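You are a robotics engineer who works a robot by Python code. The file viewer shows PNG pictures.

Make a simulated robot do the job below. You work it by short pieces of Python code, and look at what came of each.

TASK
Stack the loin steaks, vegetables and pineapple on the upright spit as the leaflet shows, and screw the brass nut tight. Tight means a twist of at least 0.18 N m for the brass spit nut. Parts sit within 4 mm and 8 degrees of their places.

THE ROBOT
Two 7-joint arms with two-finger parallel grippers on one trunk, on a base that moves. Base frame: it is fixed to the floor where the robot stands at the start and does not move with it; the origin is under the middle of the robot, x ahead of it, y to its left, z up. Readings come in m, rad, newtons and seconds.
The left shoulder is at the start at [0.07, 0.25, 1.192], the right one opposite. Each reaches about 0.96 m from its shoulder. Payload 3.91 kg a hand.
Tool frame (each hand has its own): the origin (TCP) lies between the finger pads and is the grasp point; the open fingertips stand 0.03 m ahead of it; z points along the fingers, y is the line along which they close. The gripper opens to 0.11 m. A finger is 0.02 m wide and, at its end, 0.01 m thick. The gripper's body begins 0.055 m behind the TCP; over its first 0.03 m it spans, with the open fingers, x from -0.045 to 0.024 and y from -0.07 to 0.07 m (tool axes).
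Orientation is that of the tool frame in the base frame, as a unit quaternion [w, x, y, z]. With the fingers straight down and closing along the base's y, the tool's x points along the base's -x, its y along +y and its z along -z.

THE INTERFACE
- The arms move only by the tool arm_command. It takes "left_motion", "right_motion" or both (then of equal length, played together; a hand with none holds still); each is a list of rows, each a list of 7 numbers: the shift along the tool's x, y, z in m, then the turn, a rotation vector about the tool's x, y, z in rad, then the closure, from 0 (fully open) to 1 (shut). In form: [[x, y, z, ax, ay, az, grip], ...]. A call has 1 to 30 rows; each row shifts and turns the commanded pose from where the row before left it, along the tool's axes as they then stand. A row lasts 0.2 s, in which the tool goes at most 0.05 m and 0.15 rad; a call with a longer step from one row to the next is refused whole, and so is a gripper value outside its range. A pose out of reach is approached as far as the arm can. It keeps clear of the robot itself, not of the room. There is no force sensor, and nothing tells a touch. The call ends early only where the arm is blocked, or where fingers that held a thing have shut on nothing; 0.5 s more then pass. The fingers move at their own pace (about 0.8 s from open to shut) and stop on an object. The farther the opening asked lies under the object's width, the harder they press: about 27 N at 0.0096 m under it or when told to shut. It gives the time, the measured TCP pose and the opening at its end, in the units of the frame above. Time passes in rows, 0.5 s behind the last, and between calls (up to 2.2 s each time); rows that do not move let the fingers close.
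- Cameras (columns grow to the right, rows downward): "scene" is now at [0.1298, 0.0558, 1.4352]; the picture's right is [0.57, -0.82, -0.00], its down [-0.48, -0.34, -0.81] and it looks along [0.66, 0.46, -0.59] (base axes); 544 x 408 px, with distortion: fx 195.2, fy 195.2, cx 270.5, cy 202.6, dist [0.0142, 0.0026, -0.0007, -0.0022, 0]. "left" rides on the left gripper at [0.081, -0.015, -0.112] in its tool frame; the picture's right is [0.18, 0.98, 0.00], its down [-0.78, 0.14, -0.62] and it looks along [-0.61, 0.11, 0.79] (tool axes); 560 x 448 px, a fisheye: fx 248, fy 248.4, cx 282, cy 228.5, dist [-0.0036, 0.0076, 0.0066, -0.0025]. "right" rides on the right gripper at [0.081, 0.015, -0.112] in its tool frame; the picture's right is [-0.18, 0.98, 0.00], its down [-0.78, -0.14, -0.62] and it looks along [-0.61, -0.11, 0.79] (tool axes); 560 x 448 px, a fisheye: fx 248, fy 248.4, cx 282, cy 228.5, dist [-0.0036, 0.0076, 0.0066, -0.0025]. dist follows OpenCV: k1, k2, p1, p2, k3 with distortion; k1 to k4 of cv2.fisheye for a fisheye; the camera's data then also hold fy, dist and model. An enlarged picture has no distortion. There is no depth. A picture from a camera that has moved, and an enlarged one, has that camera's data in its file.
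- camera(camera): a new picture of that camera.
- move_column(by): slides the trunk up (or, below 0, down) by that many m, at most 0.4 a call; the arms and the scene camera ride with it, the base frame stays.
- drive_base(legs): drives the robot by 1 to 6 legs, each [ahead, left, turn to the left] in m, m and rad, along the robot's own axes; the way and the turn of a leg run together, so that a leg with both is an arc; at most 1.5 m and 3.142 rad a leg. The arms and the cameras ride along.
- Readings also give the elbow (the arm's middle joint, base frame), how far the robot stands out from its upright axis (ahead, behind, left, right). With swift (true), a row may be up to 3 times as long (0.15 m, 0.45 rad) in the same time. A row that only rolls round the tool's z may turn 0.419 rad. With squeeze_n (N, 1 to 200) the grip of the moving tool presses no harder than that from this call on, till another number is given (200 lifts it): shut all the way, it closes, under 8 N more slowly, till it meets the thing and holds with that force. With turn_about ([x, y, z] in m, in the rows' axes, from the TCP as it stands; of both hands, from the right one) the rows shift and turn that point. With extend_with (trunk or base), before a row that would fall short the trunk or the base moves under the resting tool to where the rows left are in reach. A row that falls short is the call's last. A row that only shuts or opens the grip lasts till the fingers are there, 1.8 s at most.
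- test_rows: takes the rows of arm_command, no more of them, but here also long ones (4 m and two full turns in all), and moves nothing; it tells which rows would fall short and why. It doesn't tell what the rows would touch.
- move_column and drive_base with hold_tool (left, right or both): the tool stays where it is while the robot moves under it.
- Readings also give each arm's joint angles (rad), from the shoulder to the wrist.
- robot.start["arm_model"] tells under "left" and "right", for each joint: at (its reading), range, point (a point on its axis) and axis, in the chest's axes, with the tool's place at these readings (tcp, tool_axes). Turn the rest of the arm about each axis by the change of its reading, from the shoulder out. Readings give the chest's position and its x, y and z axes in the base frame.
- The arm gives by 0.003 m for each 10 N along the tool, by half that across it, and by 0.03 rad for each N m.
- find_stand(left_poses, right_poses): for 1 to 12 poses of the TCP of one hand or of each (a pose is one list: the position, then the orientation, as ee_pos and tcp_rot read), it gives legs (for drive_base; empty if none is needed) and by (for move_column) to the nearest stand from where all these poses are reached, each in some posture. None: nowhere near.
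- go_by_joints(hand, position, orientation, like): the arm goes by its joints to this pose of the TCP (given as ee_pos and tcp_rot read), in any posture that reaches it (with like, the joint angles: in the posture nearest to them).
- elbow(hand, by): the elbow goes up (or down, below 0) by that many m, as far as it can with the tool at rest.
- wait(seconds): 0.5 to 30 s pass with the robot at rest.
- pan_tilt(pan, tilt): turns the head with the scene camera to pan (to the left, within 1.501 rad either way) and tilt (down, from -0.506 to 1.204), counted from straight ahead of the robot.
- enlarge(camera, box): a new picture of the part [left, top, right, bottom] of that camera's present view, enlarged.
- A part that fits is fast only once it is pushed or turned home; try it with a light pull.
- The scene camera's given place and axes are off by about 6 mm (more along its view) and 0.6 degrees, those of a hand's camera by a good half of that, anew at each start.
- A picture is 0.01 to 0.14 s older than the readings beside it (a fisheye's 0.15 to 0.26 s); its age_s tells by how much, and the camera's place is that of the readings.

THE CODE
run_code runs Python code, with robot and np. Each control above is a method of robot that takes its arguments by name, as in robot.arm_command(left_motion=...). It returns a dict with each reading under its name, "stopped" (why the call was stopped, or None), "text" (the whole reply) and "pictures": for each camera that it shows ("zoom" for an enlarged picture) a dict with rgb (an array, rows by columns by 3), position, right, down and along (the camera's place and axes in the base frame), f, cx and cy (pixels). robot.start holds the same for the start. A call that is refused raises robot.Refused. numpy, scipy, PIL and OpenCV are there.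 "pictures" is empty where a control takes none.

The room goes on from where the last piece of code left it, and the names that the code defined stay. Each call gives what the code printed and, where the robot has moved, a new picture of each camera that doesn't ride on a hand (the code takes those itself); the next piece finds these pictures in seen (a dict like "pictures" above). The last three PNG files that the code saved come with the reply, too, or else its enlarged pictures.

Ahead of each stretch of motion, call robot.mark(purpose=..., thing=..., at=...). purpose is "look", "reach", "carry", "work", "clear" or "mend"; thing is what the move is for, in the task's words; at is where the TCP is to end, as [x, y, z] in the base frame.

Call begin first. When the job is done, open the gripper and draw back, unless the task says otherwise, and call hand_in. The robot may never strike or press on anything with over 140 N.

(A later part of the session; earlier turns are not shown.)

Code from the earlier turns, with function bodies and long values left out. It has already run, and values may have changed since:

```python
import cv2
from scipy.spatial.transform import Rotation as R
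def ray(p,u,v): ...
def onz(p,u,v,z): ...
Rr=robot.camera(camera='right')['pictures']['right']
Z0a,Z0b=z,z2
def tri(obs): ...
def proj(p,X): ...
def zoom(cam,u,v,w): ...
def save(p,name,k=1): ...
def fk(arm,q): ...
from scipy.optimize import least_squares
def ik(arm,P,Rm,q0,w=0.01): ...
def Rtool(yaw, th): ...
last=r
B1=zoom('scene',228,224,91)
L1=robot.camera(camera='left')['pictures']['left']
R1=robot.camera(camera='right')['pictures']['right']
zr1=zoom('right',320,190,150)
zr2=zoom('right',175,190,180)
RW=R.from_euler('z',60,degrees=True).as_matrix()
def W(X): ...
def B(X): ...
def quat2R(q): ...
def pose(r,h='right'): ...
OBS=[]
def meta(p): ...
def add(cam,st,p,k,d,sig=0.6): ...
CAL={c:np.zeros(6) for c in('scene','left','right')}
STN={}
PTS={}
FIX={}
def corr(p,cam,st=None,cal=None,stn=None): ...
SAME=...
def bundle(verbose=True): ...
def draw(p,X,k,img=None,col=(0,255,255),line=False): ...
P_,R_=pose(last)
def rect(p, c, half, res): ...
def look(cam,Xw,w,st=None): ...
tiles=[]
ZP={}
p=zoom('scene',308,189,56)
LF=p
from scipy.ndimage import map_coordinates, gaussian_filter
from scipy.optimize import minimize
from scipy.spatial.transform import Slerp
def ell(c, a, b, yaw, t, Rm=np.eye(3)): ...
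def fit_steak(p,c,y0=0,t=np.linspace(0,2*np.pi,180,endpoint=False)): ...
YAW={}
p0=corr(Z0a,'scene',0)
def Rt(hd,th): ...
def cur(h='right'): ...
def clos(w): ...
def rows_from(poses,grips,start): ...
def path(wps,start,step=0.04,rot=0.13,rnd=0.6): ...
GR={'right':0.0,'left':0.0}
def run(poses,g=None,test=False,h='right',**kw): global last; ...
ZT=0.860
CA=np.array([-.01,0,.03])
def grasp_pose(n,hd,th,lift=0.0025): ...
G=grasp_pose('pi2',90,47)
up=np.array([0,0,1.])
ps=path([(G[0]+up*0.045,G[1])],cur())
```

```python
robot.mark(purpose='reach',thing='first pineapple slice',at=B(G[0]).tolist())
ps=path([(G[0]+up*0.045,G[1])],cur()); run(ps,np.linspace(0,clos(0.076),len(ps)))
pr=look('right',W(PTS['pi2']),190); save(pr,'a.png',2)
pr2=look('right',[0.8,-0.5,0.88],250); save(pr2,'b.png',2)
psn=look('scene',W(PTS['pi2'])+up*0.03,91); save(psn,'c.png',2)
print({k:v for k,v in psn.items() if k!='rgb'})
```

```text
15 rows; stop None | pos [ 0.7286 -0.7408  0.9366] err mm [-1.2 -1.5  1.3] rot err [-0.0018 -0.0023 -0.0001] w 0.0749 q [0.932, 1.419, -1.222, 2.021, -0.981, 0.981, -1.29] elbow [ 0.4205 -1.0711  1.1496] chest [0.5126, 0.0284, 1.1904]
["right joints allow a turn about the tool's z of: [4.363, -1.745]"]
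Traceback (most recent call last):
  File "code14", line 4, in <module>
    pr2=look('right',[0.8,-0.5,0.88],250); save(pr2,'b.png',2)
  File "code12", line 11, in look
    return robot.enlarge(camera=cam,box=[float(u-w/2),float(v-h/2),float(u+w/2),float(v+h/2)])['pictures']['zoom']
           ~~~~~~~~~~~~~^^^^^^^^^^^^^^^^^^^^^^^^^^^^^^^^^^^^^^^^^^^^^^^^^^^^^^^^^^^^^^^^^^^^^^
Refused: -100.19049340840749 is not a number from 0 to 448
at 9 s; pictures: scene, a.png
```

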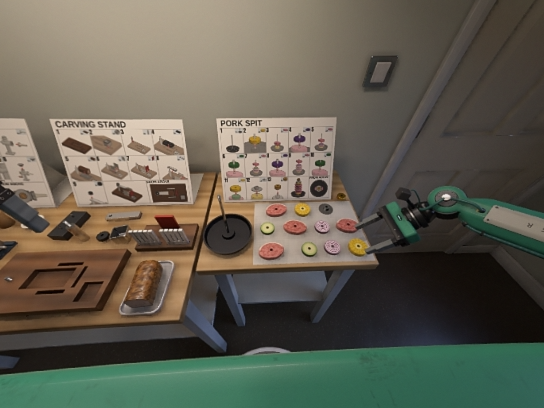

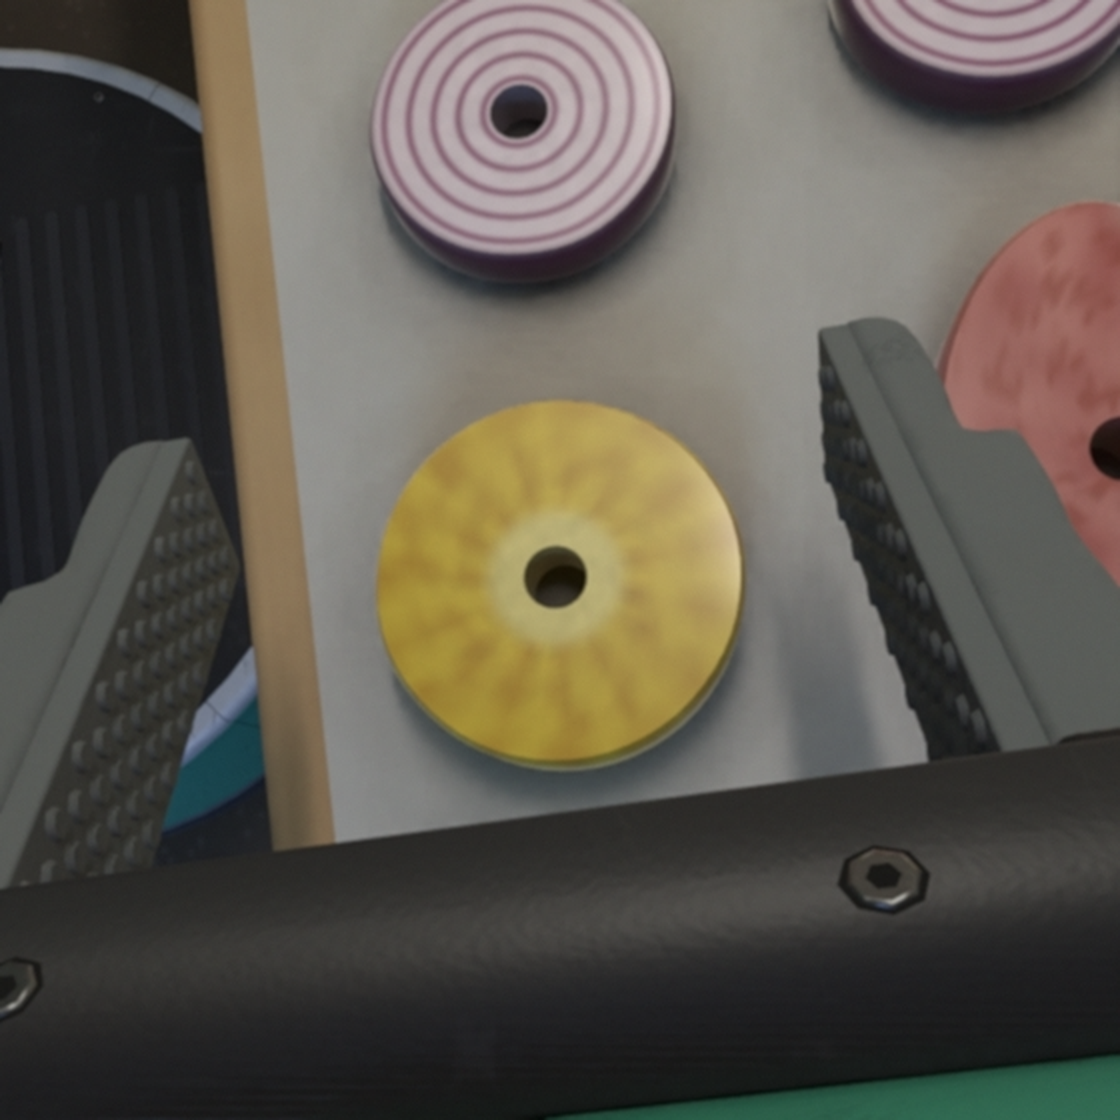

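```python
def look(cam,Xw,w,st=None):
    full=robot.camera(camera=cam)['pictures'][cam]; H,Wd=full['rgb'].shape[:2]
    u,v=proj(corr(full,cam,st),B(Xw)); h=w*(0.75 if cam=='scene' else 1.0)
    u=np.clip(u,w/2,Wd-w/2); v=np.clip(v,h/2,H-h/2)
    return robot.enlarge(camera=cam,box=[float(u-w/2),float(v-h/2),float(u+w/2),float(v+h/2)])['pictures']['zoom']
TT=np.linspace(0,2*np.pi,48,endpoint=False)
def find_hole(p,c,r=0.005,rng=4):
    im=np.log(gaussian_filter(np.asarray(p['rgb']).astype(float).mean(2),1)+10)
    def sc(x):
        cc=np.array(c)+[x[0]*1e-3,x[1]*1e-3,0]; v=[]
        for d in(-.0004,.0004):
            rr=x[2]*1e-3+d; uv=proj(p,B(ell(cc,rr,rr,0,TT))); v.append(map_coordinates(im,[uv[:,1],uv[:,0]],order=1,mode='nearest'))
        d=v[1]-v[0]; return -(np.sign(d)*np.sqrt(np.abs(d))).mean()
    g=np.arange(-rng,rng+.1,.5); x0=np.array(min(([a,b,r*1e3] for a in g for b in g),key=sc))
    s=minimize(sc,x0,method='Nelder-Mead',options=dict(initial_simplex=np.vstack([x0,x0+np.eye(3)*.25]),xatol=.01,fatol=1e-5))
    return np.array(c)+[s.x[0]*1e-3,s.x[1]*1e-3,0],s.x[2],-s.fun
def obs_holes(cam,st,names,w=60,sig=1.5):
    for n in names:
        p=look(cam,W(PTS[n]),w); pc=corr(p,cam); c,r_,q=find_hole(pc,W(PTS[n]),{'wash':.0045,'nut':.0042}.get(n,.005))
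        print(n,((c-W(PTS[n]))*1e3).round(2),round(r_,2),round(q,2),p['f'])
        if q>0.45: u,v=proj(pc,B(c)); OBS.append((cam,st,meta(p),n,u,v,sig))
obs_holes('right',2,['pi2','on2','st4','on1','zu2','st2'])
P_,R_=pose(last); hw=last['right_grip_width']/2
for nm,v in dict(fa=(.01,hw,.03),fb=(-.01,hw,.03),fc=(.01,-hw,.03),fd=(-.01,-hw,.03)).items():
    FIX[nm+'2']=R_@v+P_; print(nm,(proj(corr(pr,'right'),FIX[nm+'2'])*2+.5).round())
psn=look('scene',W(PTS['pi2'])+up*0.05,60)
save(draw(corr(psn,'scene'),[FIX[k+'2'] for k in('fa','fb','fc','fd')],2),'a.png')
save(zoom('scene',277,160,124),'b.png',2.5)
```

```text
pi2 [ 0.31 -0.36  0.  ] 4.84 1.03 2089.0
on2 [ 0.58 -0.39  0.  ] 4.79 1.03 1950.3
st4 [ 0.23 -0.48  0.  ] 4.82 1.01 1801.5
on1 [ 0.46 -0.52  0.  ] 4.79 1.01 1540.9
zu2 [ 0.75 -0.77  0.  ] 4.81 1.05 1482.0
st2 [ 0.62 -1.21  0.  ] 4.73 1.03 1083.0
fa [802. 339.]
fb [812. 487.]
fc [181. 450.]
fd [235. 582.]
at 9 s; pictures: a.png, b.png
```

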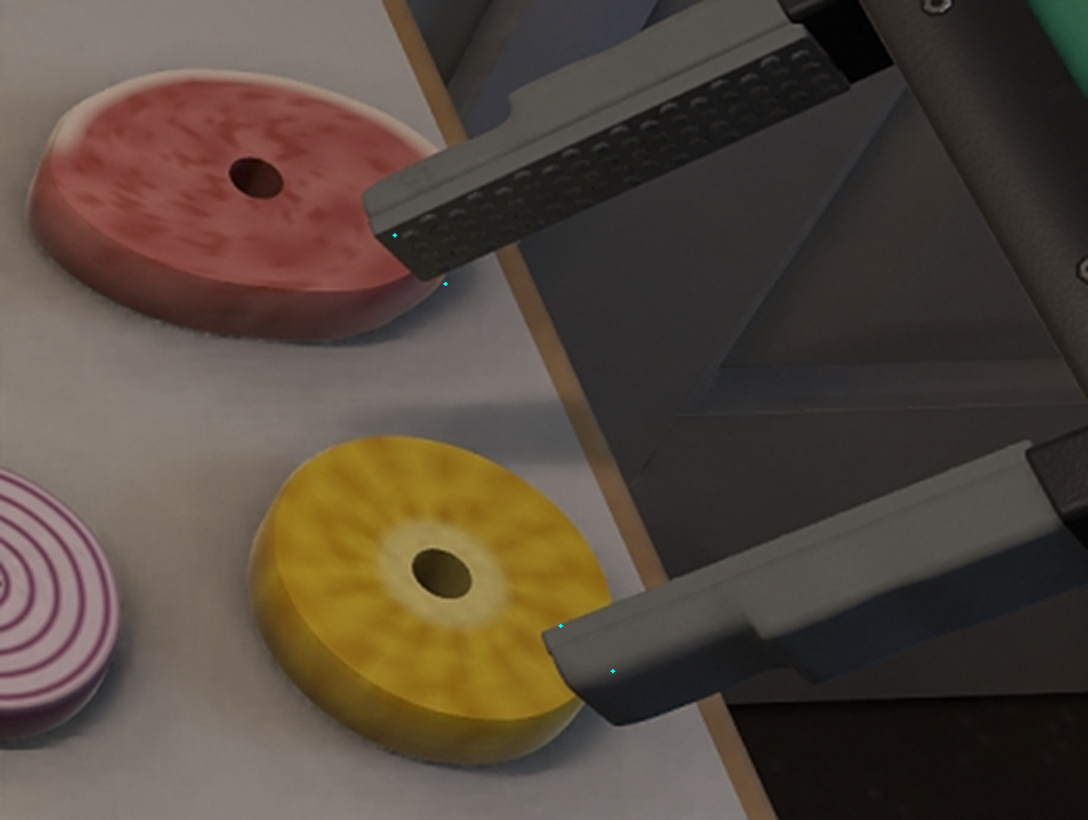

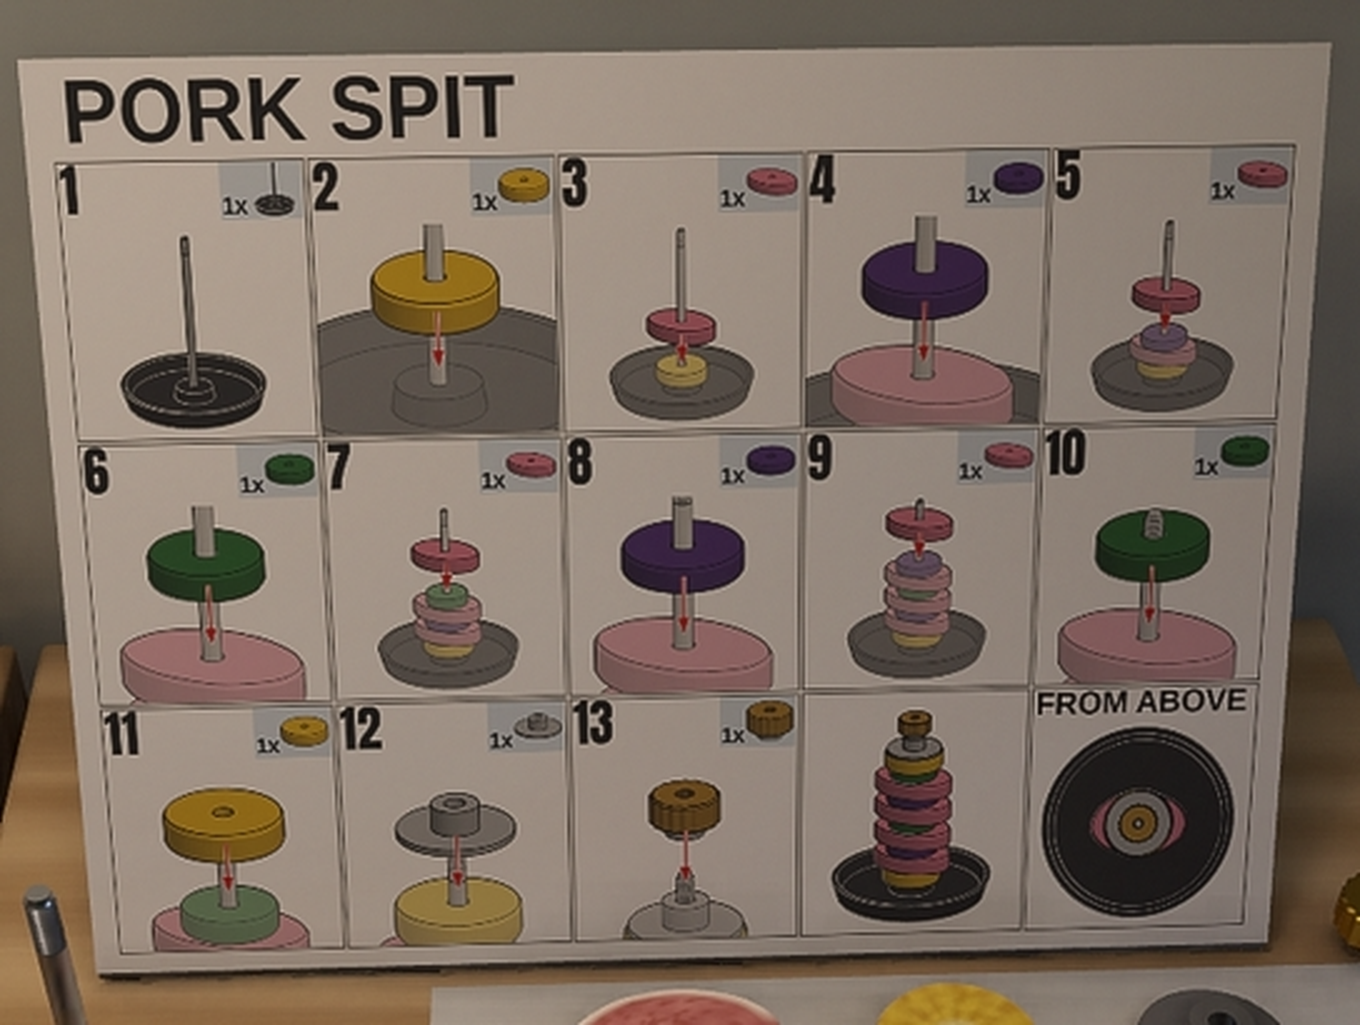

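```python
obs_holes('scene',2,['pi2','on2','st4','st1','st3','zu1'],w=40,sig=0.8)
add('scene',2,psn,2,dict(fa2=(375,236),fb2=(424,283),fc2=(542,634)),1.5)
add('right',2,pr,2,dict(fa2=(818,331),fc2=(189,437),fd2=(240,572)),1.5)
# tool poses per stand
TP={2:(*pose(last),last['right_grip_width']/2),1:(np.array([0.6567,0.4247,1.1355]),quat2R([-0.001,-0.503,0.864,-0.001]),0.055)}
FP=np.array([.01,0.,.03]); FIX.clear()
SG=dict(a=(1,1),b=(-1,1),c=(1,-1),d=(-1,-1))
def isf(n): return n[0]=='f' and n[1] in SG
def bundle(verbose=True):
    names=sorted({o[3] for o in OBS if not isf(o[3])}); sts=sorted({(o[0],o[1]) for o in OBS},key=str); cams=list(CAL)
    x0=np.concatenate([CAL[c] for c in cams]+[STN.get(s,np.zeros(6)) for s in sts]+[PTS[n] for n in names]+[FP])
    def un(x):
        C={c:x[6*i:6*i+6] for i,c in enumerate(cams)}; S={s:x[18+6*i:24+6*i] for i,s in enumerate(sts)}
        o=18+6*len(sts); P={n:x[o+3*i:o+3*i+3] for i,n in enumerate(names)}; return C,S,P
    def f(x):
        C,S,P=un(x); res=[]; cache={}; fp=x[-3:]
        for cam,st,p,n,u,v,sg in OBS:
            key=(cam,st,p['f'],p['cx'],p['cy'])
            if key not in cache: cache[key]=corr(p,cam,cal=C[cam],stn=S[(cam,st)])
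            if isf(n):
                k=int(n[2:]); tp,tr,hw=TP[k]; s=S[('right',k)]; a,b=SG[n[1]]
                X=tp+s[:3]+R.from_rotvec(s[3:]).apply(tr@([a*fp[0],b*(hw+fp[1]),fp[2]]-np.array([.081,.015,-.112])))+tr@[.081,.015,-.112]
            else: X=P[n]
            res.append((proj(cache[key],X)-[u,v])/sg)
        for c in cams: res.append(C[c]/(np.array([.004,.004,.006,.007,.007,.007])*(1 if c=='scene' else .6)))
        for s in sts: res.append(S[s]/(np.array([.003,.003,.001,.001,.001,.003]) if s[1]==0 else np.array([.0004]*3+[.001]*3)))
        res.append(np.array([(P[a][2]-P[b][2])/0.0002 for a,b in SAME]))
        res.append((P['tip'][:2]-P['boss'][:2])/0.0003); res.append((fp-[.01,0,.03])/[.001,.001,.003])
        return np.concatenate(res)
    s=least_squares(f,x0,x_scale=1e-3,loss='soft_l1',f_scale=2.,max_nfev=12)
    C,S,P=un(s.x); CAL.update(C); STN.update(S); PTS.update(P); FP[:]=s.x[-3:]
    e=s.fun[:2*len(OBS)].reshape(-1,2); sdv=np.sqrt(np.diag(np.linalg.inv(s.jac.T@s.jac))); sd=un(sdv)
    print('rms',np.sqrt((e**2).mean()),[(o[0],o[1],o[3],r_.round(1)) for o,r_ in zip(OBS,e) if np.abs(r_).max()>2.5]); print('FP',FP,sdv[-3:])
    if verbose:
        for c in cams: print(c,CAL[c],sd[0][c])
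        for k in sts: print(k,STN[k])
        for n in names: print(n,W(PTS[n]),sd[2][n])
bundle()
```

```text
pi2 [0.16 0.47 0.  ] 4.82 0.87 2661.2
on2 [0.32 0.46 0.  ] 4.74 0.77 2655.9
st4 [-0.11  0.57  0.  ] 4.79 0.8 2655.9
st1 [0.25 0.31 0.  ] 4.82 0.97 2655.9
st3 [-0.24  0.36  0.  ] 4.76 0.85 2650.6
zu1 [0.04 0.22 0.  ] 4.78 0.88 2655.9
rms 0.6690162229256222 [('right', 1, 'fd1', array([ 2.7, -1.7])), ('right', 2, 'fa2', array([-2.8,  1.4])), ('right', 2, 'fc2', array([-1.2,  2.7]))]
FP [0.0101 0.001  0.0288] [0.0002 0.0002 0.0014]
scene [ 0.0006  0.0087  0.0003  0.0017  0.0006 -0.0075] [0.0011 0.0015 0.0021 0.0019 0.0019 0.0015]
left [ 0.0024 -0.0006 -0.0002  0.      0.01   -0.0015] [0.0014 0.0014 0.0019 0.0021 0.0019 0.0019]
right [ 0.001   0.0014 -0.0013  0.004   0.0004  0.0091] [0.0004 0.001  0.0015 0.0019 0.0017 0.0018]
('left', 1) [-0.0001  0.     -0.      0.0001  0.0002  0.0003]
('right', 1) [ 0.0001  0.0001  0.0001  0.0001  0.0005 -0.0008]
('right', 2) [-0.     -0.     -0.     -0.0002 -0.      0.0004]
('scene', 0) [ 0.0019  0.0003 -0.0011  0.0001  0.0003  0.0022]
('scene', 1) [-0.      0.     -0.     -0.0002 -0.0003 -0.    ]
('scene', 2) [-0.     -0.0001  0.0001  0.0002 -0.0002 -0.0001]
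boss [ 0.7938 -0.3114  0.8822] [0.0006 0.0008 0.0012]
nut [ 0.955  -0.7381  0.882 ] [0.0018 0.0008 0.0013]
on1 [ 0.8147 -0.6315  0.8731] [0.0009 0.0006 0.001 ]
on2 [ 0.7339 -0.6463  0.8731] [0.0008 0.0006 0.001 ]
pBL [ 0.942  -0.3945  0.8625] [0.0009 0.001  0.0011]
pBR [ 0.9426 -0.7706  0.8624] [0.0016 0.0008 0.0011]
pFL [ 0.6865 -0.3944  0.8624] [0.0005 0.0006 0.0011]
pi1 [ 0.8957 -0.5747  0.8768] [0.0011 0.0007 0.0011]
pi2 [ 0.7296 -0.7266  0.8768] [0.001  0.0007 0.0011]
st1 [ 0.7258 -0.4508  0.8782] [0.0005 0.0005 0.0011]
st2 [ 0.8146 -0.5362  0.8782] [0.0008 0.0006 0.0011]
st3 [ 0.8958 -0.4765  0.8782] [0.0008 0.0007 0.0011]
st4 [ 0.8153 -0.7212  0.8783] [0.001  0.0006 0.0011]
tip [ 0.7939 -0.3112  1.052 ] [0.0006 0.0007 0.0014]
wash [ 0.9023 -0.6664  0.8769] [0.0014 0.0008 0.0013]
zu1 [ 0.8146 -0.4413  0.8742] [0.0006 0.0006 0.0011]
zu2 [ 0.7284 -0.5705  0.8742] [0.0007 0.0006 0.0011]
at 9 s; pictures: 083_zoom.png, 085_zoom.png, 087_zoom.png
```

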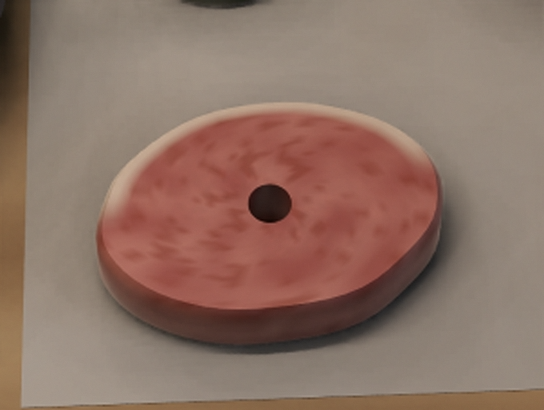

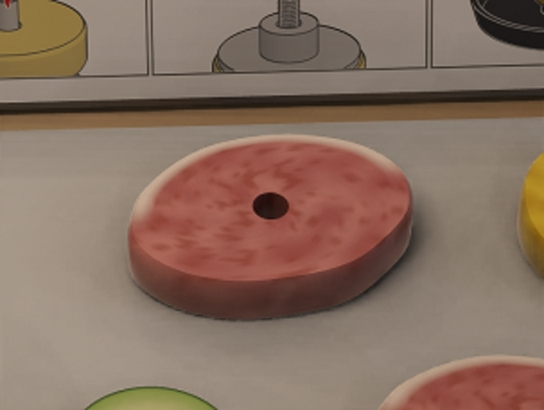

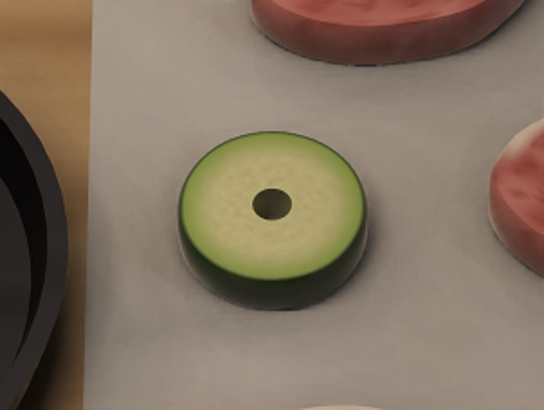

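```python
ZT=0.8624; CA=np.array([-.01,0,.0288])
G=grasp_pose('pi2',90,47,0.003)
run(path([G],cur(),step=0.025))
obs_holes('right',3,['pi2','on2','st4','on1','zu2'])
psn=look('scene',W(PTS['pi2'])+up*0.0,45)
P_,R_=pose(last); hw=last['right_grip_width']/2; TP[3]=(P_,R_,hw)
save(draw(corr(psn,'scene'),[P_+R_@[a*FP[0],b*(hw+FP[1]),FP[2]] for a,b in SG.values()],2),'a.png')
pr=look('right',W(PTS['pi2']),190); save(pr,'b.png',1.5)
```

```text
3 rows; stop None | pos [ 0.7299 -0.7392  0.8922] err mm [ 0.3  1.7 -0.2] rot err [-0.0022 -0.0005  0.0006] w 0.0749 q [0.866, 1.379, -1.251, 1.972, -1.002, 0.923, -1.36] elbow [ 0.4301 -1.0666  1.1334] chest [0.5126, 0.0285, 1.1904]
["right joints allow a turn about the tool's z of: [4.363, -1.571]"]
pi2 [-0.58 -1.74  0.  ] 4.73 1.05 2089.0
on2 [-0.6  -3.42  0.  ] 4.7 1.11 1727.0
st4 [-2.24 -1.9   0.  ] 4.75 1.05 1585.8
on1 [-2.32 -3.7   0.  ] 4.7 1.02 1254.4
zu2 [-0.4  -5.29  0.  ] 4.72 1.05 1195.0
at 10 s; pictures: scene, a.png, b.png
```

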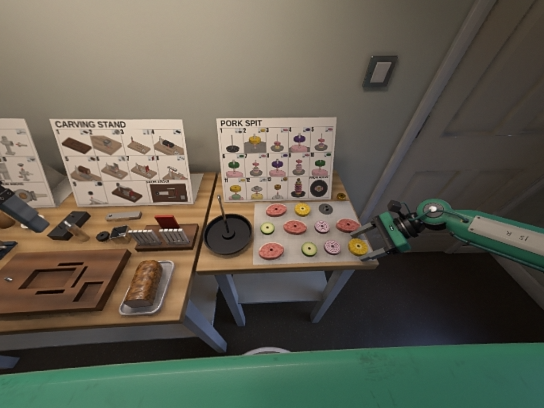

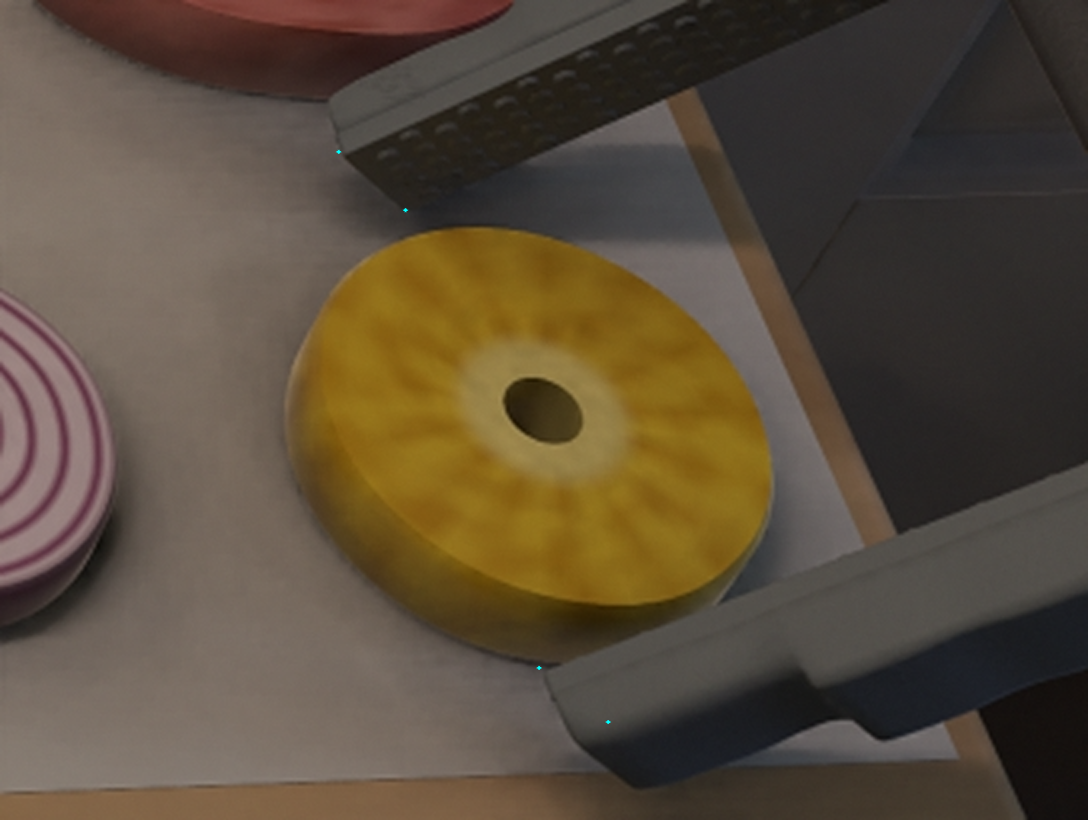

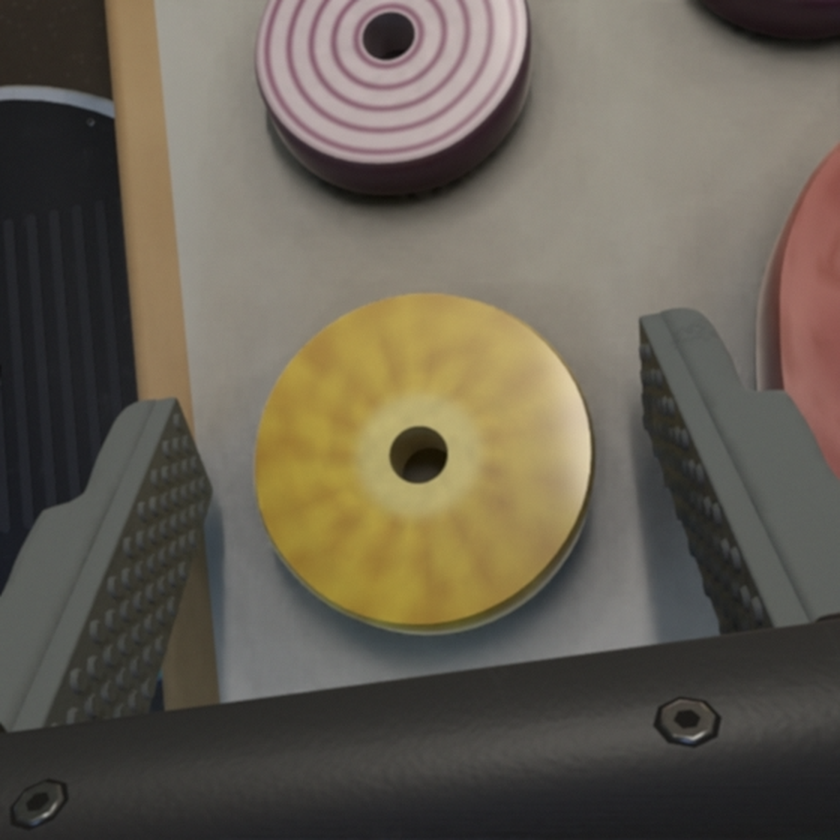

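```python
old=[o for o in OBS if o[1]==3]; print(old[0][2])
OBS[:]=[o for o in OBS if o[1]!=3]
obs_holes('right',3,['pi2','on2','st4','on1','zu2']); print(OBS[-1][2])
def camM(p):
    M=np.stack([p['right'],p['down'],p['along']],1); U,_,Vt=np.linalg.svd(M); return U@Vt
for p,(tp,tr,_) in ((old[0][2],TP[3]),(R1,TP[1]),(Rr,(*pose(robot.start),0))):
    print(tr.T@(p['position']-tp), R.from_matrix(tr.T@camM(p)).as_rotvec())
print(last['right_tcp_rot'],last['right_ee_pos'],last.keys())
print(robot.test_rows(right_motion=[[0,0,0,0,0,0,0.3]]).keys(), [a for a in dir(robot) if not a.startswith('_')])
save(np.zeros((8,8,3)),'a.png')
```

```text
{'position': array([1.0358, 0.2609, 1.0264]), 'right': array([ 0.5969,  0.7913, -0.1323]), 'down': array([ 0.7782, -0.6112, -0.1444]), 'along': array([-0.1952, -0.0168, -0.9806]), 'f': 2089.0, 'cx': 285.2, 'cy': 503.3, 'age_s': 0.186}
pi2 [-0.59 -1.73  0.  ] 4.72 1.05 2089.0
on2 [-0.61 -3.43  0.  ] 4.7 1.1 1727.0
st4 [-2.24 -1.9   0.  ] 4.75 1.06 1585.8
on1 [-2.32 -3.7   0.  ] 4.7 1.02 1254.4
zu2 [-0.4  -5.29  0.  ] 4.72 1.05 1195.0
{'position': array([1.0358, 0.2609, 1.0264]), 'right': array([ 0.5969,  0.7913, -0.1323]), 'down': array([ 0.7782, -0.6112, -0.1444]), 'along': array([-0.1952, -0.0168, -0.9806]), 'f': 1195.0, 'cx': 435.1, 'cy': 1409.4, 'age_s': 0.186}
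[ 0.0792  0.014  -0.1117] [-0.481  -0.5803  1.6795]
[ 0.08    0.0143 -0.1113] [-0.4831 -0.58    1.6761]
[ 0.0823  0.0136 -0.1123] [-0.4835 -0.5779  1.6803]
[-0.384, 0.237, 0.886, 0.103] [1.0051, 0.2625, 0.8922] dict_keys(['stopped', 'text', 'clock', 'left_ee_pos', 'left_tcp_rot', 'left_grip_width', 'left_joint angles', 'left_elbow', 'right_ee_pos', 'right_tcp_rot', 'right_grip_width', 'right_joint angles', 'right_elbow', "right joints allow a turn about the tool's z of", 'trunk travel left (down, up)', 'robot x, y, heading', 'stands out', 'chest position', 'chest axes', 'head pan, tilt', 'pictures'])
dict_keys(['stopped', 'text', 'every row is in reach', 'pictures']) ['Refused', 'start']
at 10 s; pictures: scene, a.png
```

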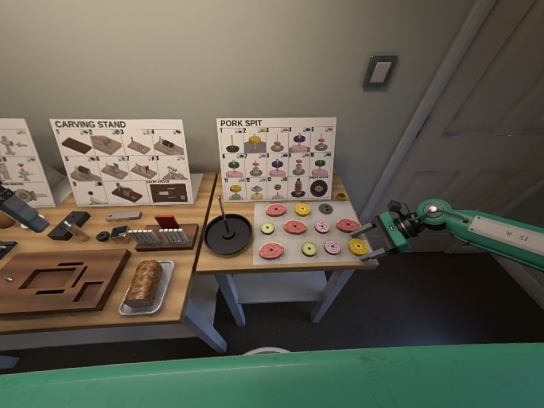

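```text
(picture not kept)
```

```python
OBS[:]=[o for o in OBS if o[1]!=3]
def grip(g,h='right',**kw):
    global last
    last=robot.arm_command(**{h+'_motion':[[0,0,0,0,0,0,g]]},**kw); GR[h]=g; print('grip',last[h+'_grip_width'],last['stopped'],W(last[h+'_ee_pos']))
grip(1.0,squeeze_n=15)
MO=np.array([.081,.015,-.112]); MR=R.from_rotvec([-0.4825,-0.5794,1.6786]).as_matrix()
def tcp_from(p):
    Rm=camM(p)@MR.T; return np.array(p['position'])-Rm@MO,Rm
obs_holes('right',3,['on2','st4','on1','zu2','st2'])
p=OBS[-1][2]; print(W(tcp_from(p)[0]),G[0], W(tcp_from(old[0][2])[0]))
tp,tr=pose(last); print(tr.T@(p['position']-tp), R.from_matrix(tr.T@camM(p)).as_rotvec())
pr=look('right',W(PTS['pi2']),150); save(pr,'b.png',1.5); print(find_hole(corr(pr,'right'),W(PTS['pi2'])),W(PTS['pi2']))
psn=look('scene',W(PTS['pi2']),45); save(psn,'a.png',2)
```

```text
grip 0.0542 None [ 0.7305 -0.7392  0.8917]
on2 [ 0.64 -0.11  0.  ] 4.8 1.11 1735.3
st4 [ 0.66 -0.13  0.  ] 4.86 1.06 1602.3
on1 [ 0.56 -0.27  0.  ] 4.8 1.02 1266.1
zu2 [ 0.69 -0.41  0.  ] 4.82 1.05 1203.0
st2 [ 0.44 -0.92  0.  ] 4.77 1.03 969.9
[ 0.7298 -0.7396  0.8919] [ 0.7296 -0.7409  0.8924] [ 0.7287 -0.7401  0.8907]
[ 0.0809  0.0143 -0.1124] [-0.4835 -0.5799  1.6792]
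(array([ 0.7294, -0.727 ,  0.8768]), np.float64(4.691398197614079), np.float64(0.9777128366380458)) [ 0.7296 -0.7266  0.8768]
at 12 s; pictures: scene, b.png, a.png
```

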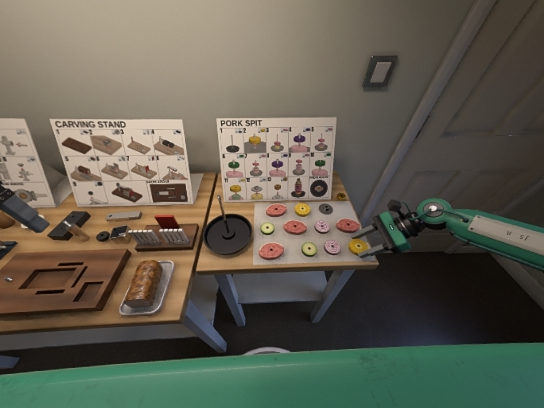

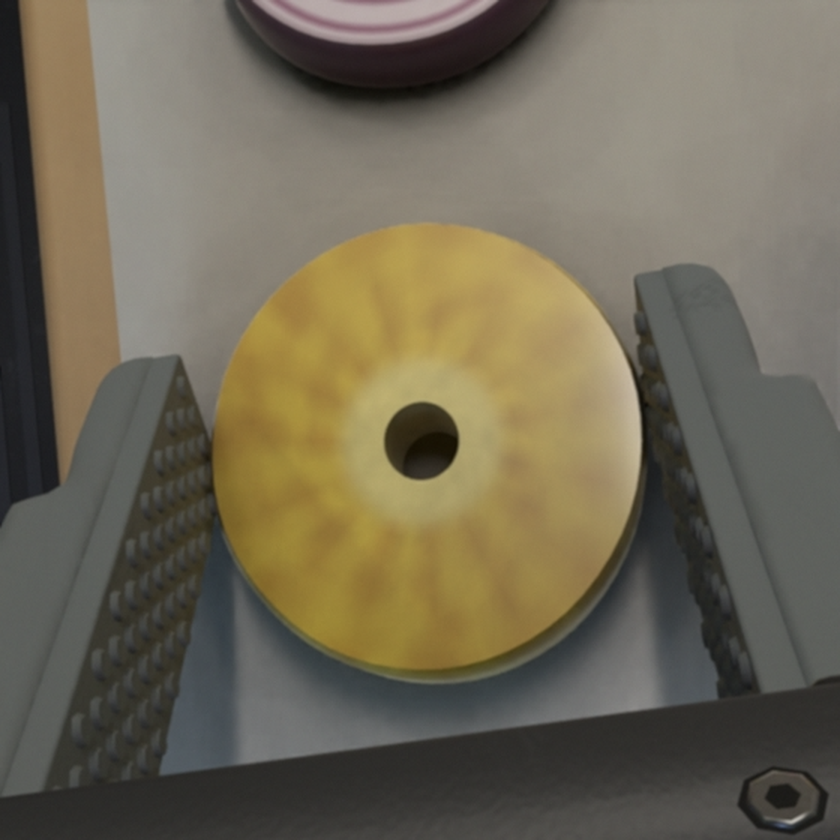

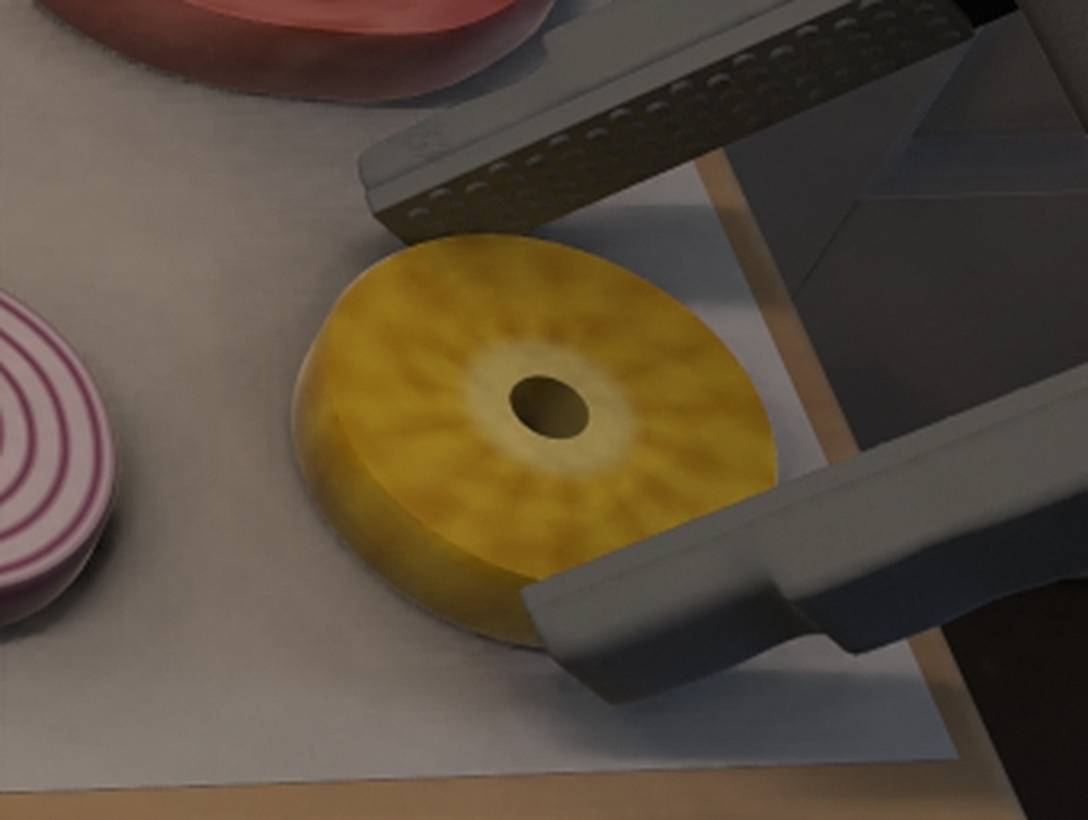

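```python
TIP=W(PTS['tip']); BOX={}
for cam,w in(('scene',44),('left',56)):
    full=robot.camera(camera=cam)['pictures'][cam]; u,v=np.round(proj(corr(full,cam),B(TIP+up*0.005))); h=w*(0.75 if cam=='scene' else 1)
    BOX[cam]=[float(u-w/2),float(v-h/2),float(u+w/2),float(v+h/2)]
def snap(cam): return robot.enlarge(camera=cam,box=BOX[cam])['pictures']['zoom']
REF={c:corr(snap(c),c) for c in BOX}
T2=np.linspace(0,2*np.pi,49)
def crop(p,Xw,half,k):
    u,v=np.round(proj(p,B(Xw))).astype(int); q=dict(p); H,Wd=p['rgb'].shape[:2]
    u=int(np.clip(u,half,Wd-half)); v=int(np.clip(v,half,H-half))
    q['rgb']=p['rgb'][v-half:v+half,u-half:u+half]; q['cx']=p['cx']-(u-half); q['cy']=p['cy']-(v-half); return q
def rodlines(p,c,r=0.004,z0=-0.001,z1=-0.06):
    d=np.array(c)-W(p['position']); s=np.cross(d,up); s/=np.linalg.norm(s)
    return [B([c+sg*r*s+up*z0,c+sg*r*s+up*z1]) for sg in(1,-1)]
ims=[]
for c in REF:
    print(c,meta(REF[c]))
    q=crop(REF[c],TIP-up*.004,80,4); im=draw(q,B(ell(TIP,.003,.003,0,T2)),4,line=True)
    for l in rodlines(q,TIP): draw(q,l,4,im,line=True)
    ims.append(np.vstack([im,draw(q,B([TIP]),4)]))
save(np.hstack(ims),'a.png'); print(meta(corr(L1,'left')))
HG=(find_hole(corr(pr,'right'),W(PTS['pi2']))[0],corr(pr,'right'))
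```

```text
scene {'position': array([0.5797, 0.1389, 1.413 ]), 'right': array([ 0.8452, -0.5344,  0.0058]), 'down': array([-0.3801, -0.6088, -0.6963]), 'along': array([ 0.3756,  0.5863, -0.7177]), 'f': 2422.8, 'cx': 921.3, 'cy': 323.8, 'age_s': 0.017}
left {'position': array([0.2761, 0.4866, 1.2643]), 'right': array([-0.9458,  0.3247,  0.0064]), 'down': array([0.26  , 0.7452, 0.6141]), 'along': array([ 0.1946,  0.5825, -0.7892]), 'f': 873.3, 'cx': 1497.1, 'cy': 247.9, 'age_s': 0.207}
{'position': array([0.2746, 0.4867, 1.2633]), 'right': array([-0.946 ,  0.3242,  0.0044]), 'down': array([0.2586, 0.7462, 0.6135]), 'along': array([ 0.1956,  0.5815, -0.7897]), 'f': 248.0, 'cx': 282.0, 'cy': 228.5, 'fy': 248.4, 'dist': array([-0.0036,  0.0076,  0.0066, -0.0025]), 'model': 'fisheye', 'age_s': 0.219}
at 12 s; pictures: a.png
```

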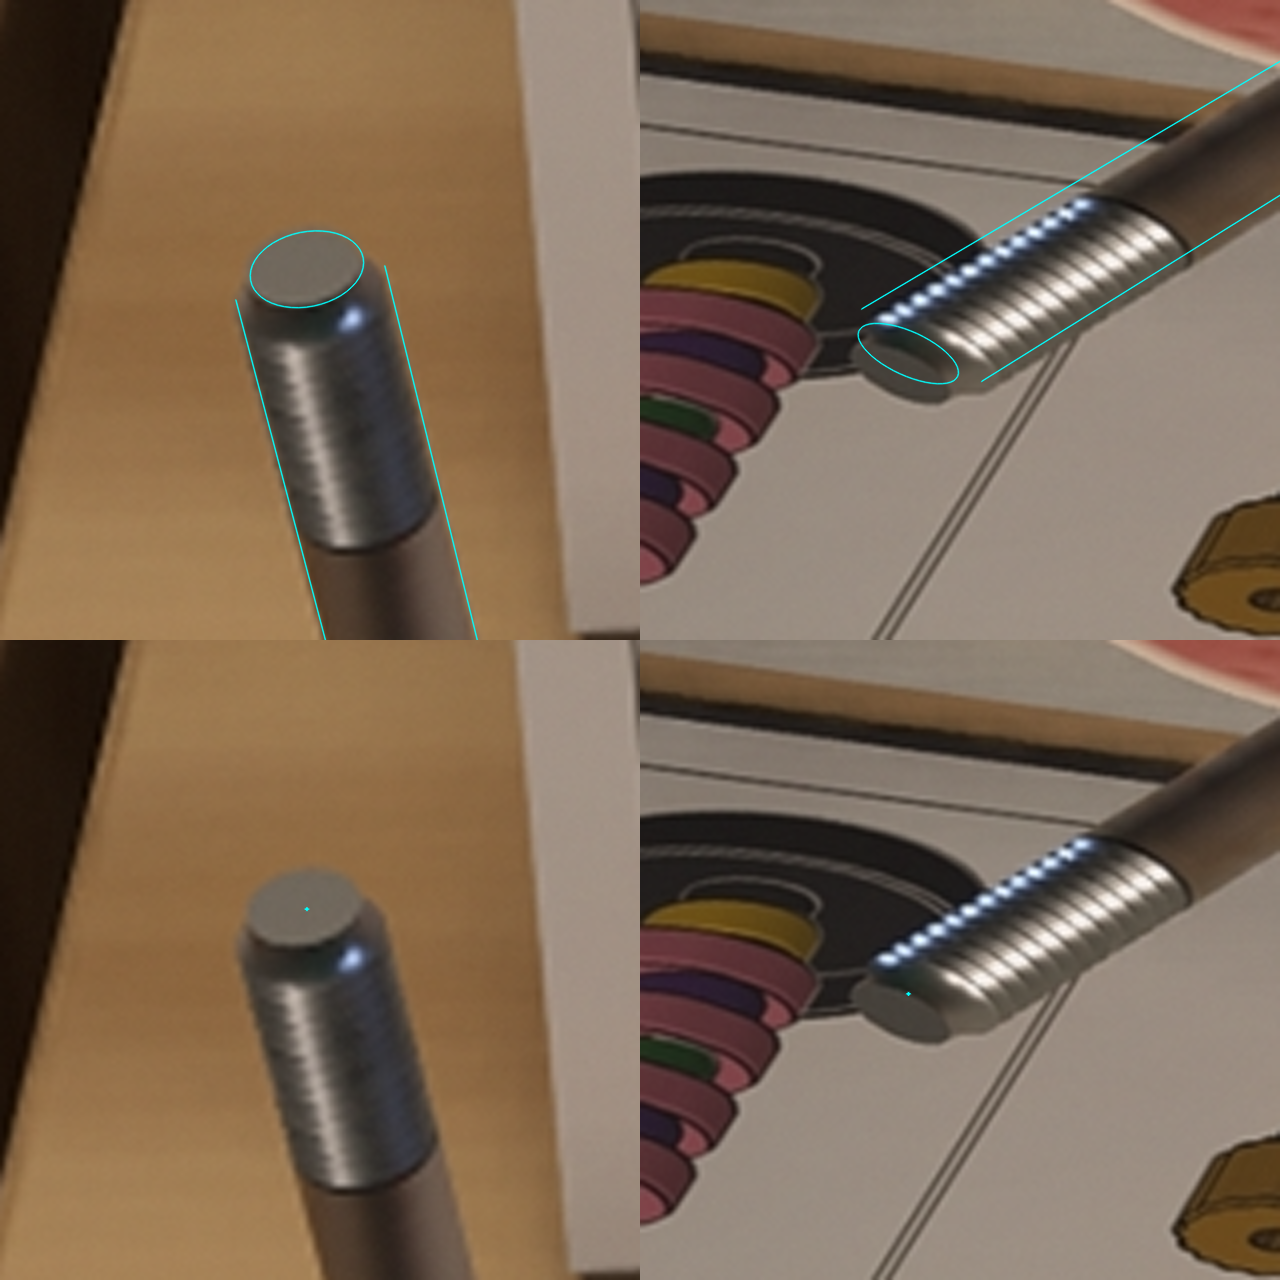

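```python
REF['scene']['cx']-=.5; REF['scene']['cy']-=.5; REF['left']['cx']-=1.75; REF['left']['cy']+=4.75
TH=dict(pi=.014,st=.016,on=.010,zu=.012,wa=.0145,nu=.0195); DIA=dict(pi=.056,st=.052,on=.050,zu=.046,wa=.022,nu=.031)
tp,tr=tcp_from(pr); HT=tr.T@(B(HG[0])-tp); print('hole in tool',HT)
def hover_pose(n,Rm,gap=0.006): return TIP+up*(TH[n[:2]]+gap)-Rm@HT,Rm
def gray(p): return np.asarray(p['rgb']).astype('float32').mean(2)
def register(cam,p):
    # shift of the static background against the reference picture
    a,b=gray(REF[cam]),gray(p); a8=np.clip(a,0,255).astype('uint8'); sh=[]
    for (x,y) in cv2.goodFeaturesToTrack(a8,150,0.01,15)[:,0].astype(int):
        if min(x,y)<30 or x>a.shape[1]-31 or y>a.shape[0]-31: continue
        m=cv2.matchTemplate(b[y-29:y+30,x-29:x+30],a[y-14:y+15,x-14:x+15],cv2.TM_CCOEFF_NORMED); j,i=np.unravel_index(m.argmax(),m.shape)
        if m.max()>.95 and 0<i<30 and 0<j<30:
            sub=lambda l,c,r:.5*(l-r)/(l-2*c+r); sh.append([i-15+sub(*m[j,i-1:i+2]),j-15+sub(*m[j-1:j+2,i])])
    s=np.median(sh,0); q=dict(REF[cam]); q['rgb']=p['rgb']; q['cx']+=s[0]; q['cy']+=s[1]
    print(cam,'shift',s.round(2),len(sh),np.median(np.abs(np.array(sh)-s),0).round(2)); return q
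def measure(n,gap=0.006,r=.0048,show=True):
    c0=TIP+up*(TH[n[:2]]+gap); obs=[]; Q={}
    for cam in('scene','left'):
        q=Q[cam]=register(cam,snap(cam)); c,r_,sc=find_hole(q,c0,r,rng=7); obs.append((q,*proj(q,B(c)))); print(cam,((c-c0)*1e3).round(2),round(r_,2),round(sc,2))
    X,res=tri(obs); X=W(X); print('hole - aim mm',((X-c0)*1e3).round(2),'res',np.round(np.array(res)*1e3,2))
    ph=look('right',X,94); pc=corr(ph,'right'); tp,tr=tcp_from(ph); cp=W(tp+tr@HT); c,r_,sc=find_hole(pc,cp,r)
    print('slip mm',((c-cp)*1e3).round(2),round(r_,2),round(sc,2),'by readings',((c-c0)*1e3).round(2))
    if show:
        ims=[]
        for cam in Q:
            q=crop(Q[cam],TIP,200,1); im=draw(q,B(ell(X,r,r,0,T2)),1.4,line=True)
            for l in rodlines(q,TIP): draw(q,l,1.4,im,line=True)
            ims.append(im)
        save(np.hstack(ims+[ph['rgb']]),'a.png')
    return X-c0
def carry(n,Rm,gap=0.006):
    Hp=hover_pose(n,Rm,gap); P0,R0=cur()
    d=P0-Hp[0]; d[2]=0; L=np.linalg.norm(d); d/=L
    wps=[(P0+up*0.05,R0),(Hp[0]+d*min(0.085,L)+up*0.022,Rm),(Hp[0]+d*0.008+up*0.012,Rm),Hp]
    ps=path(wps,(P0,R0)); return ps+[ps[-1]]*2
STACK=W(PTS['boss'])[2]
robot.mark(purpose='carry',thing='first pineapple slice',at=B(hover_pose('pi2',G[1],STACK-TIP[2])[0]).tolist())
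run(carry('pi2',G[1])); e=measure('pi2')
```

```text
hole in tool [-0.0024 -0.0002  0.0195]
17 rows; stop stopped in row 17 (right hand): the held thing left the tool; the commanded pose is now the measured one | pos [ 0.7923 -0.3236  1.0891] err mm [-1.9  0.3  2. ] rot err [ 0.0034 -0.0072  0.004 ] w 0.0345 q [1.428, 0.421, -1.332, 1.878, -1.531, 0.963, -0.161] elbow [ 0.7194 -0.8233  1.1442] chest [0.511, 0.0301, 1.1917]
["right joints allow a turn about the tool's z of: [3.142, -2.793]", 'stopped in row 17 (right hand): the held thing left the tool; the commanded pose is now the measured one']
scene shift [4.84 1.76] 30 [0.22 0.09]
scene [-1.46 -6.64  0.  ] 4.7 0.2
left shift [-2.64 -0.24] 63 [0.27 0.14]
left [ 3.55 -5.04  0.  ] 4.67 0.34
hole - aim mm [ 2.83 -5.62 -1.57] res [1.68 1.68]
slip mm [-0.72  4.42  0.  ] 4.6 0.46 by readings [-0.94  4.86  0.37]
at 16 s; pictures: scene, a.png
```

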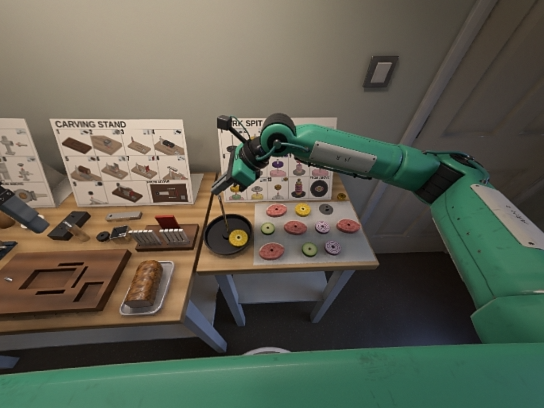

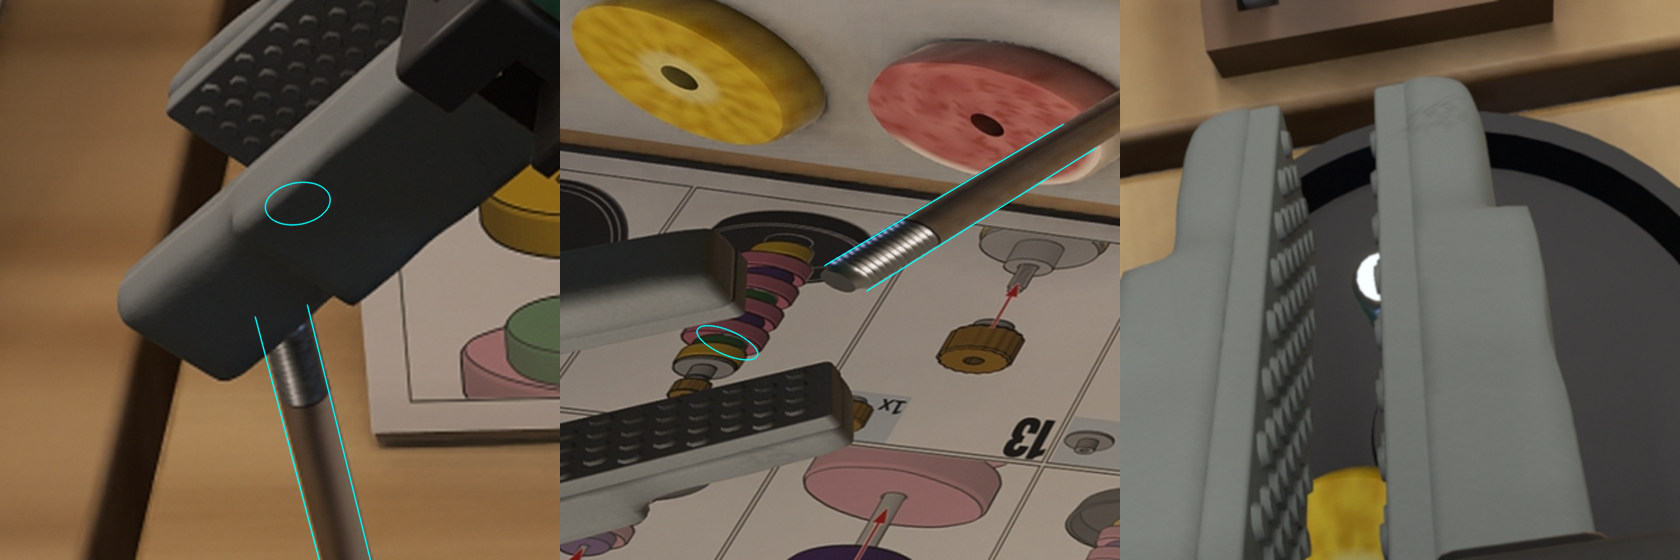

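```python
pd=look('scene',[0.794,-0.33,0.88],64); save(pd,'a.png',2)
pl=look('left',[0.794,-0.33,0.88],80); save(pl,'b.png',1.6)
prr=robot.camera(camera='right')['pictures']['right']; save(look('right',[0.794,-0.33,0.88],200),'c.png',1.6)
_l=last
Hp=hover_pose('pi2',G[1]); P0=np.array([0.7305,-0.7392,0.8917]); d=P0-Hp[0]; d[2]=0; d/=np.linalg.norm(d)
for p,r_ in path([(P0+up*0.05,G[1]),(Hp[0]+d*0.085+up*0.022,G[1]),(Hp[0]+d*0.008+up*0.012,G[1]),Hp],(P0,G[1])): print(((p-Hp[0])*1e3).round(1))
print(last['text'])
```

```text
[ -63.6 -415.3 -176.7]
[ -62.3 -406.5 -144.9]
[ -57.8 -377.  -126. ]
[ -52.7 -344.  -109.4]
[ -47.7 -311.1  -92.7]
[ -42.6 -278.1  -76. ]
[ -37.6 -245.1  -59.4]
[ -32.5 -212.1  -42.7]
[ -27.4 -179.1  -26. ]
[ -22.4 -146.1   -9.4]
[ -17.3 -113.1    7.3]
[-12.1 -79.3  18.7]
[ -6.6 -43.1  16.6]
[-1.3 -8.5  8.7]
[0. 0. 0.]
clock: 15.2
left_ee_pos: [0.3037, 0.5631, 1.1524]
left_tcp_rot: [0.0, -0.504, 0.864, -0.001]
left_grip_width: 0.1099
left_joint angles: [1.033, 1.569, -0.548, 2.215, 1.876, -1.951, 0.705]
left_elbow: [-0.009, 0.4215, 1.2014]
right_ee_pos: [0.6764, 0.5243, 1.0891]
right_tcp_rot: [-0.386, 0.234, 0.886, 0.106]
right_grip_width: 0.0345
right_joint angles: [1.428, 0.421, -1.332, 1.878, -1.531, 0.963, -0.161]
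right_elbow: [1.0727, 0.2114, 1.1442]
right joints allow a turn about the tool's z of: [3.142, -2.793]
trunk travel left (down, up): [-0.627, 0.313]
robot x, y, heading: [0.5094, 0.0284, 1.055]
stands out: [0.57, 0.29, 0.725, 0.466]
chest position: [0.511, 0.0301, 1.1917]
chest axes: [[0.4938, 0.8696, -0.003], [-0.8696, 0.4938, -0.0016], [0.0001, 0.0034, 1.0]]
head pan, tilt: [-0.052, 0.799]
stopped in row 17 (right hand): the held thing left the tool; the commanded pose is now the measured one
at 16 s; pictures: a.png, b.png, c.png
```

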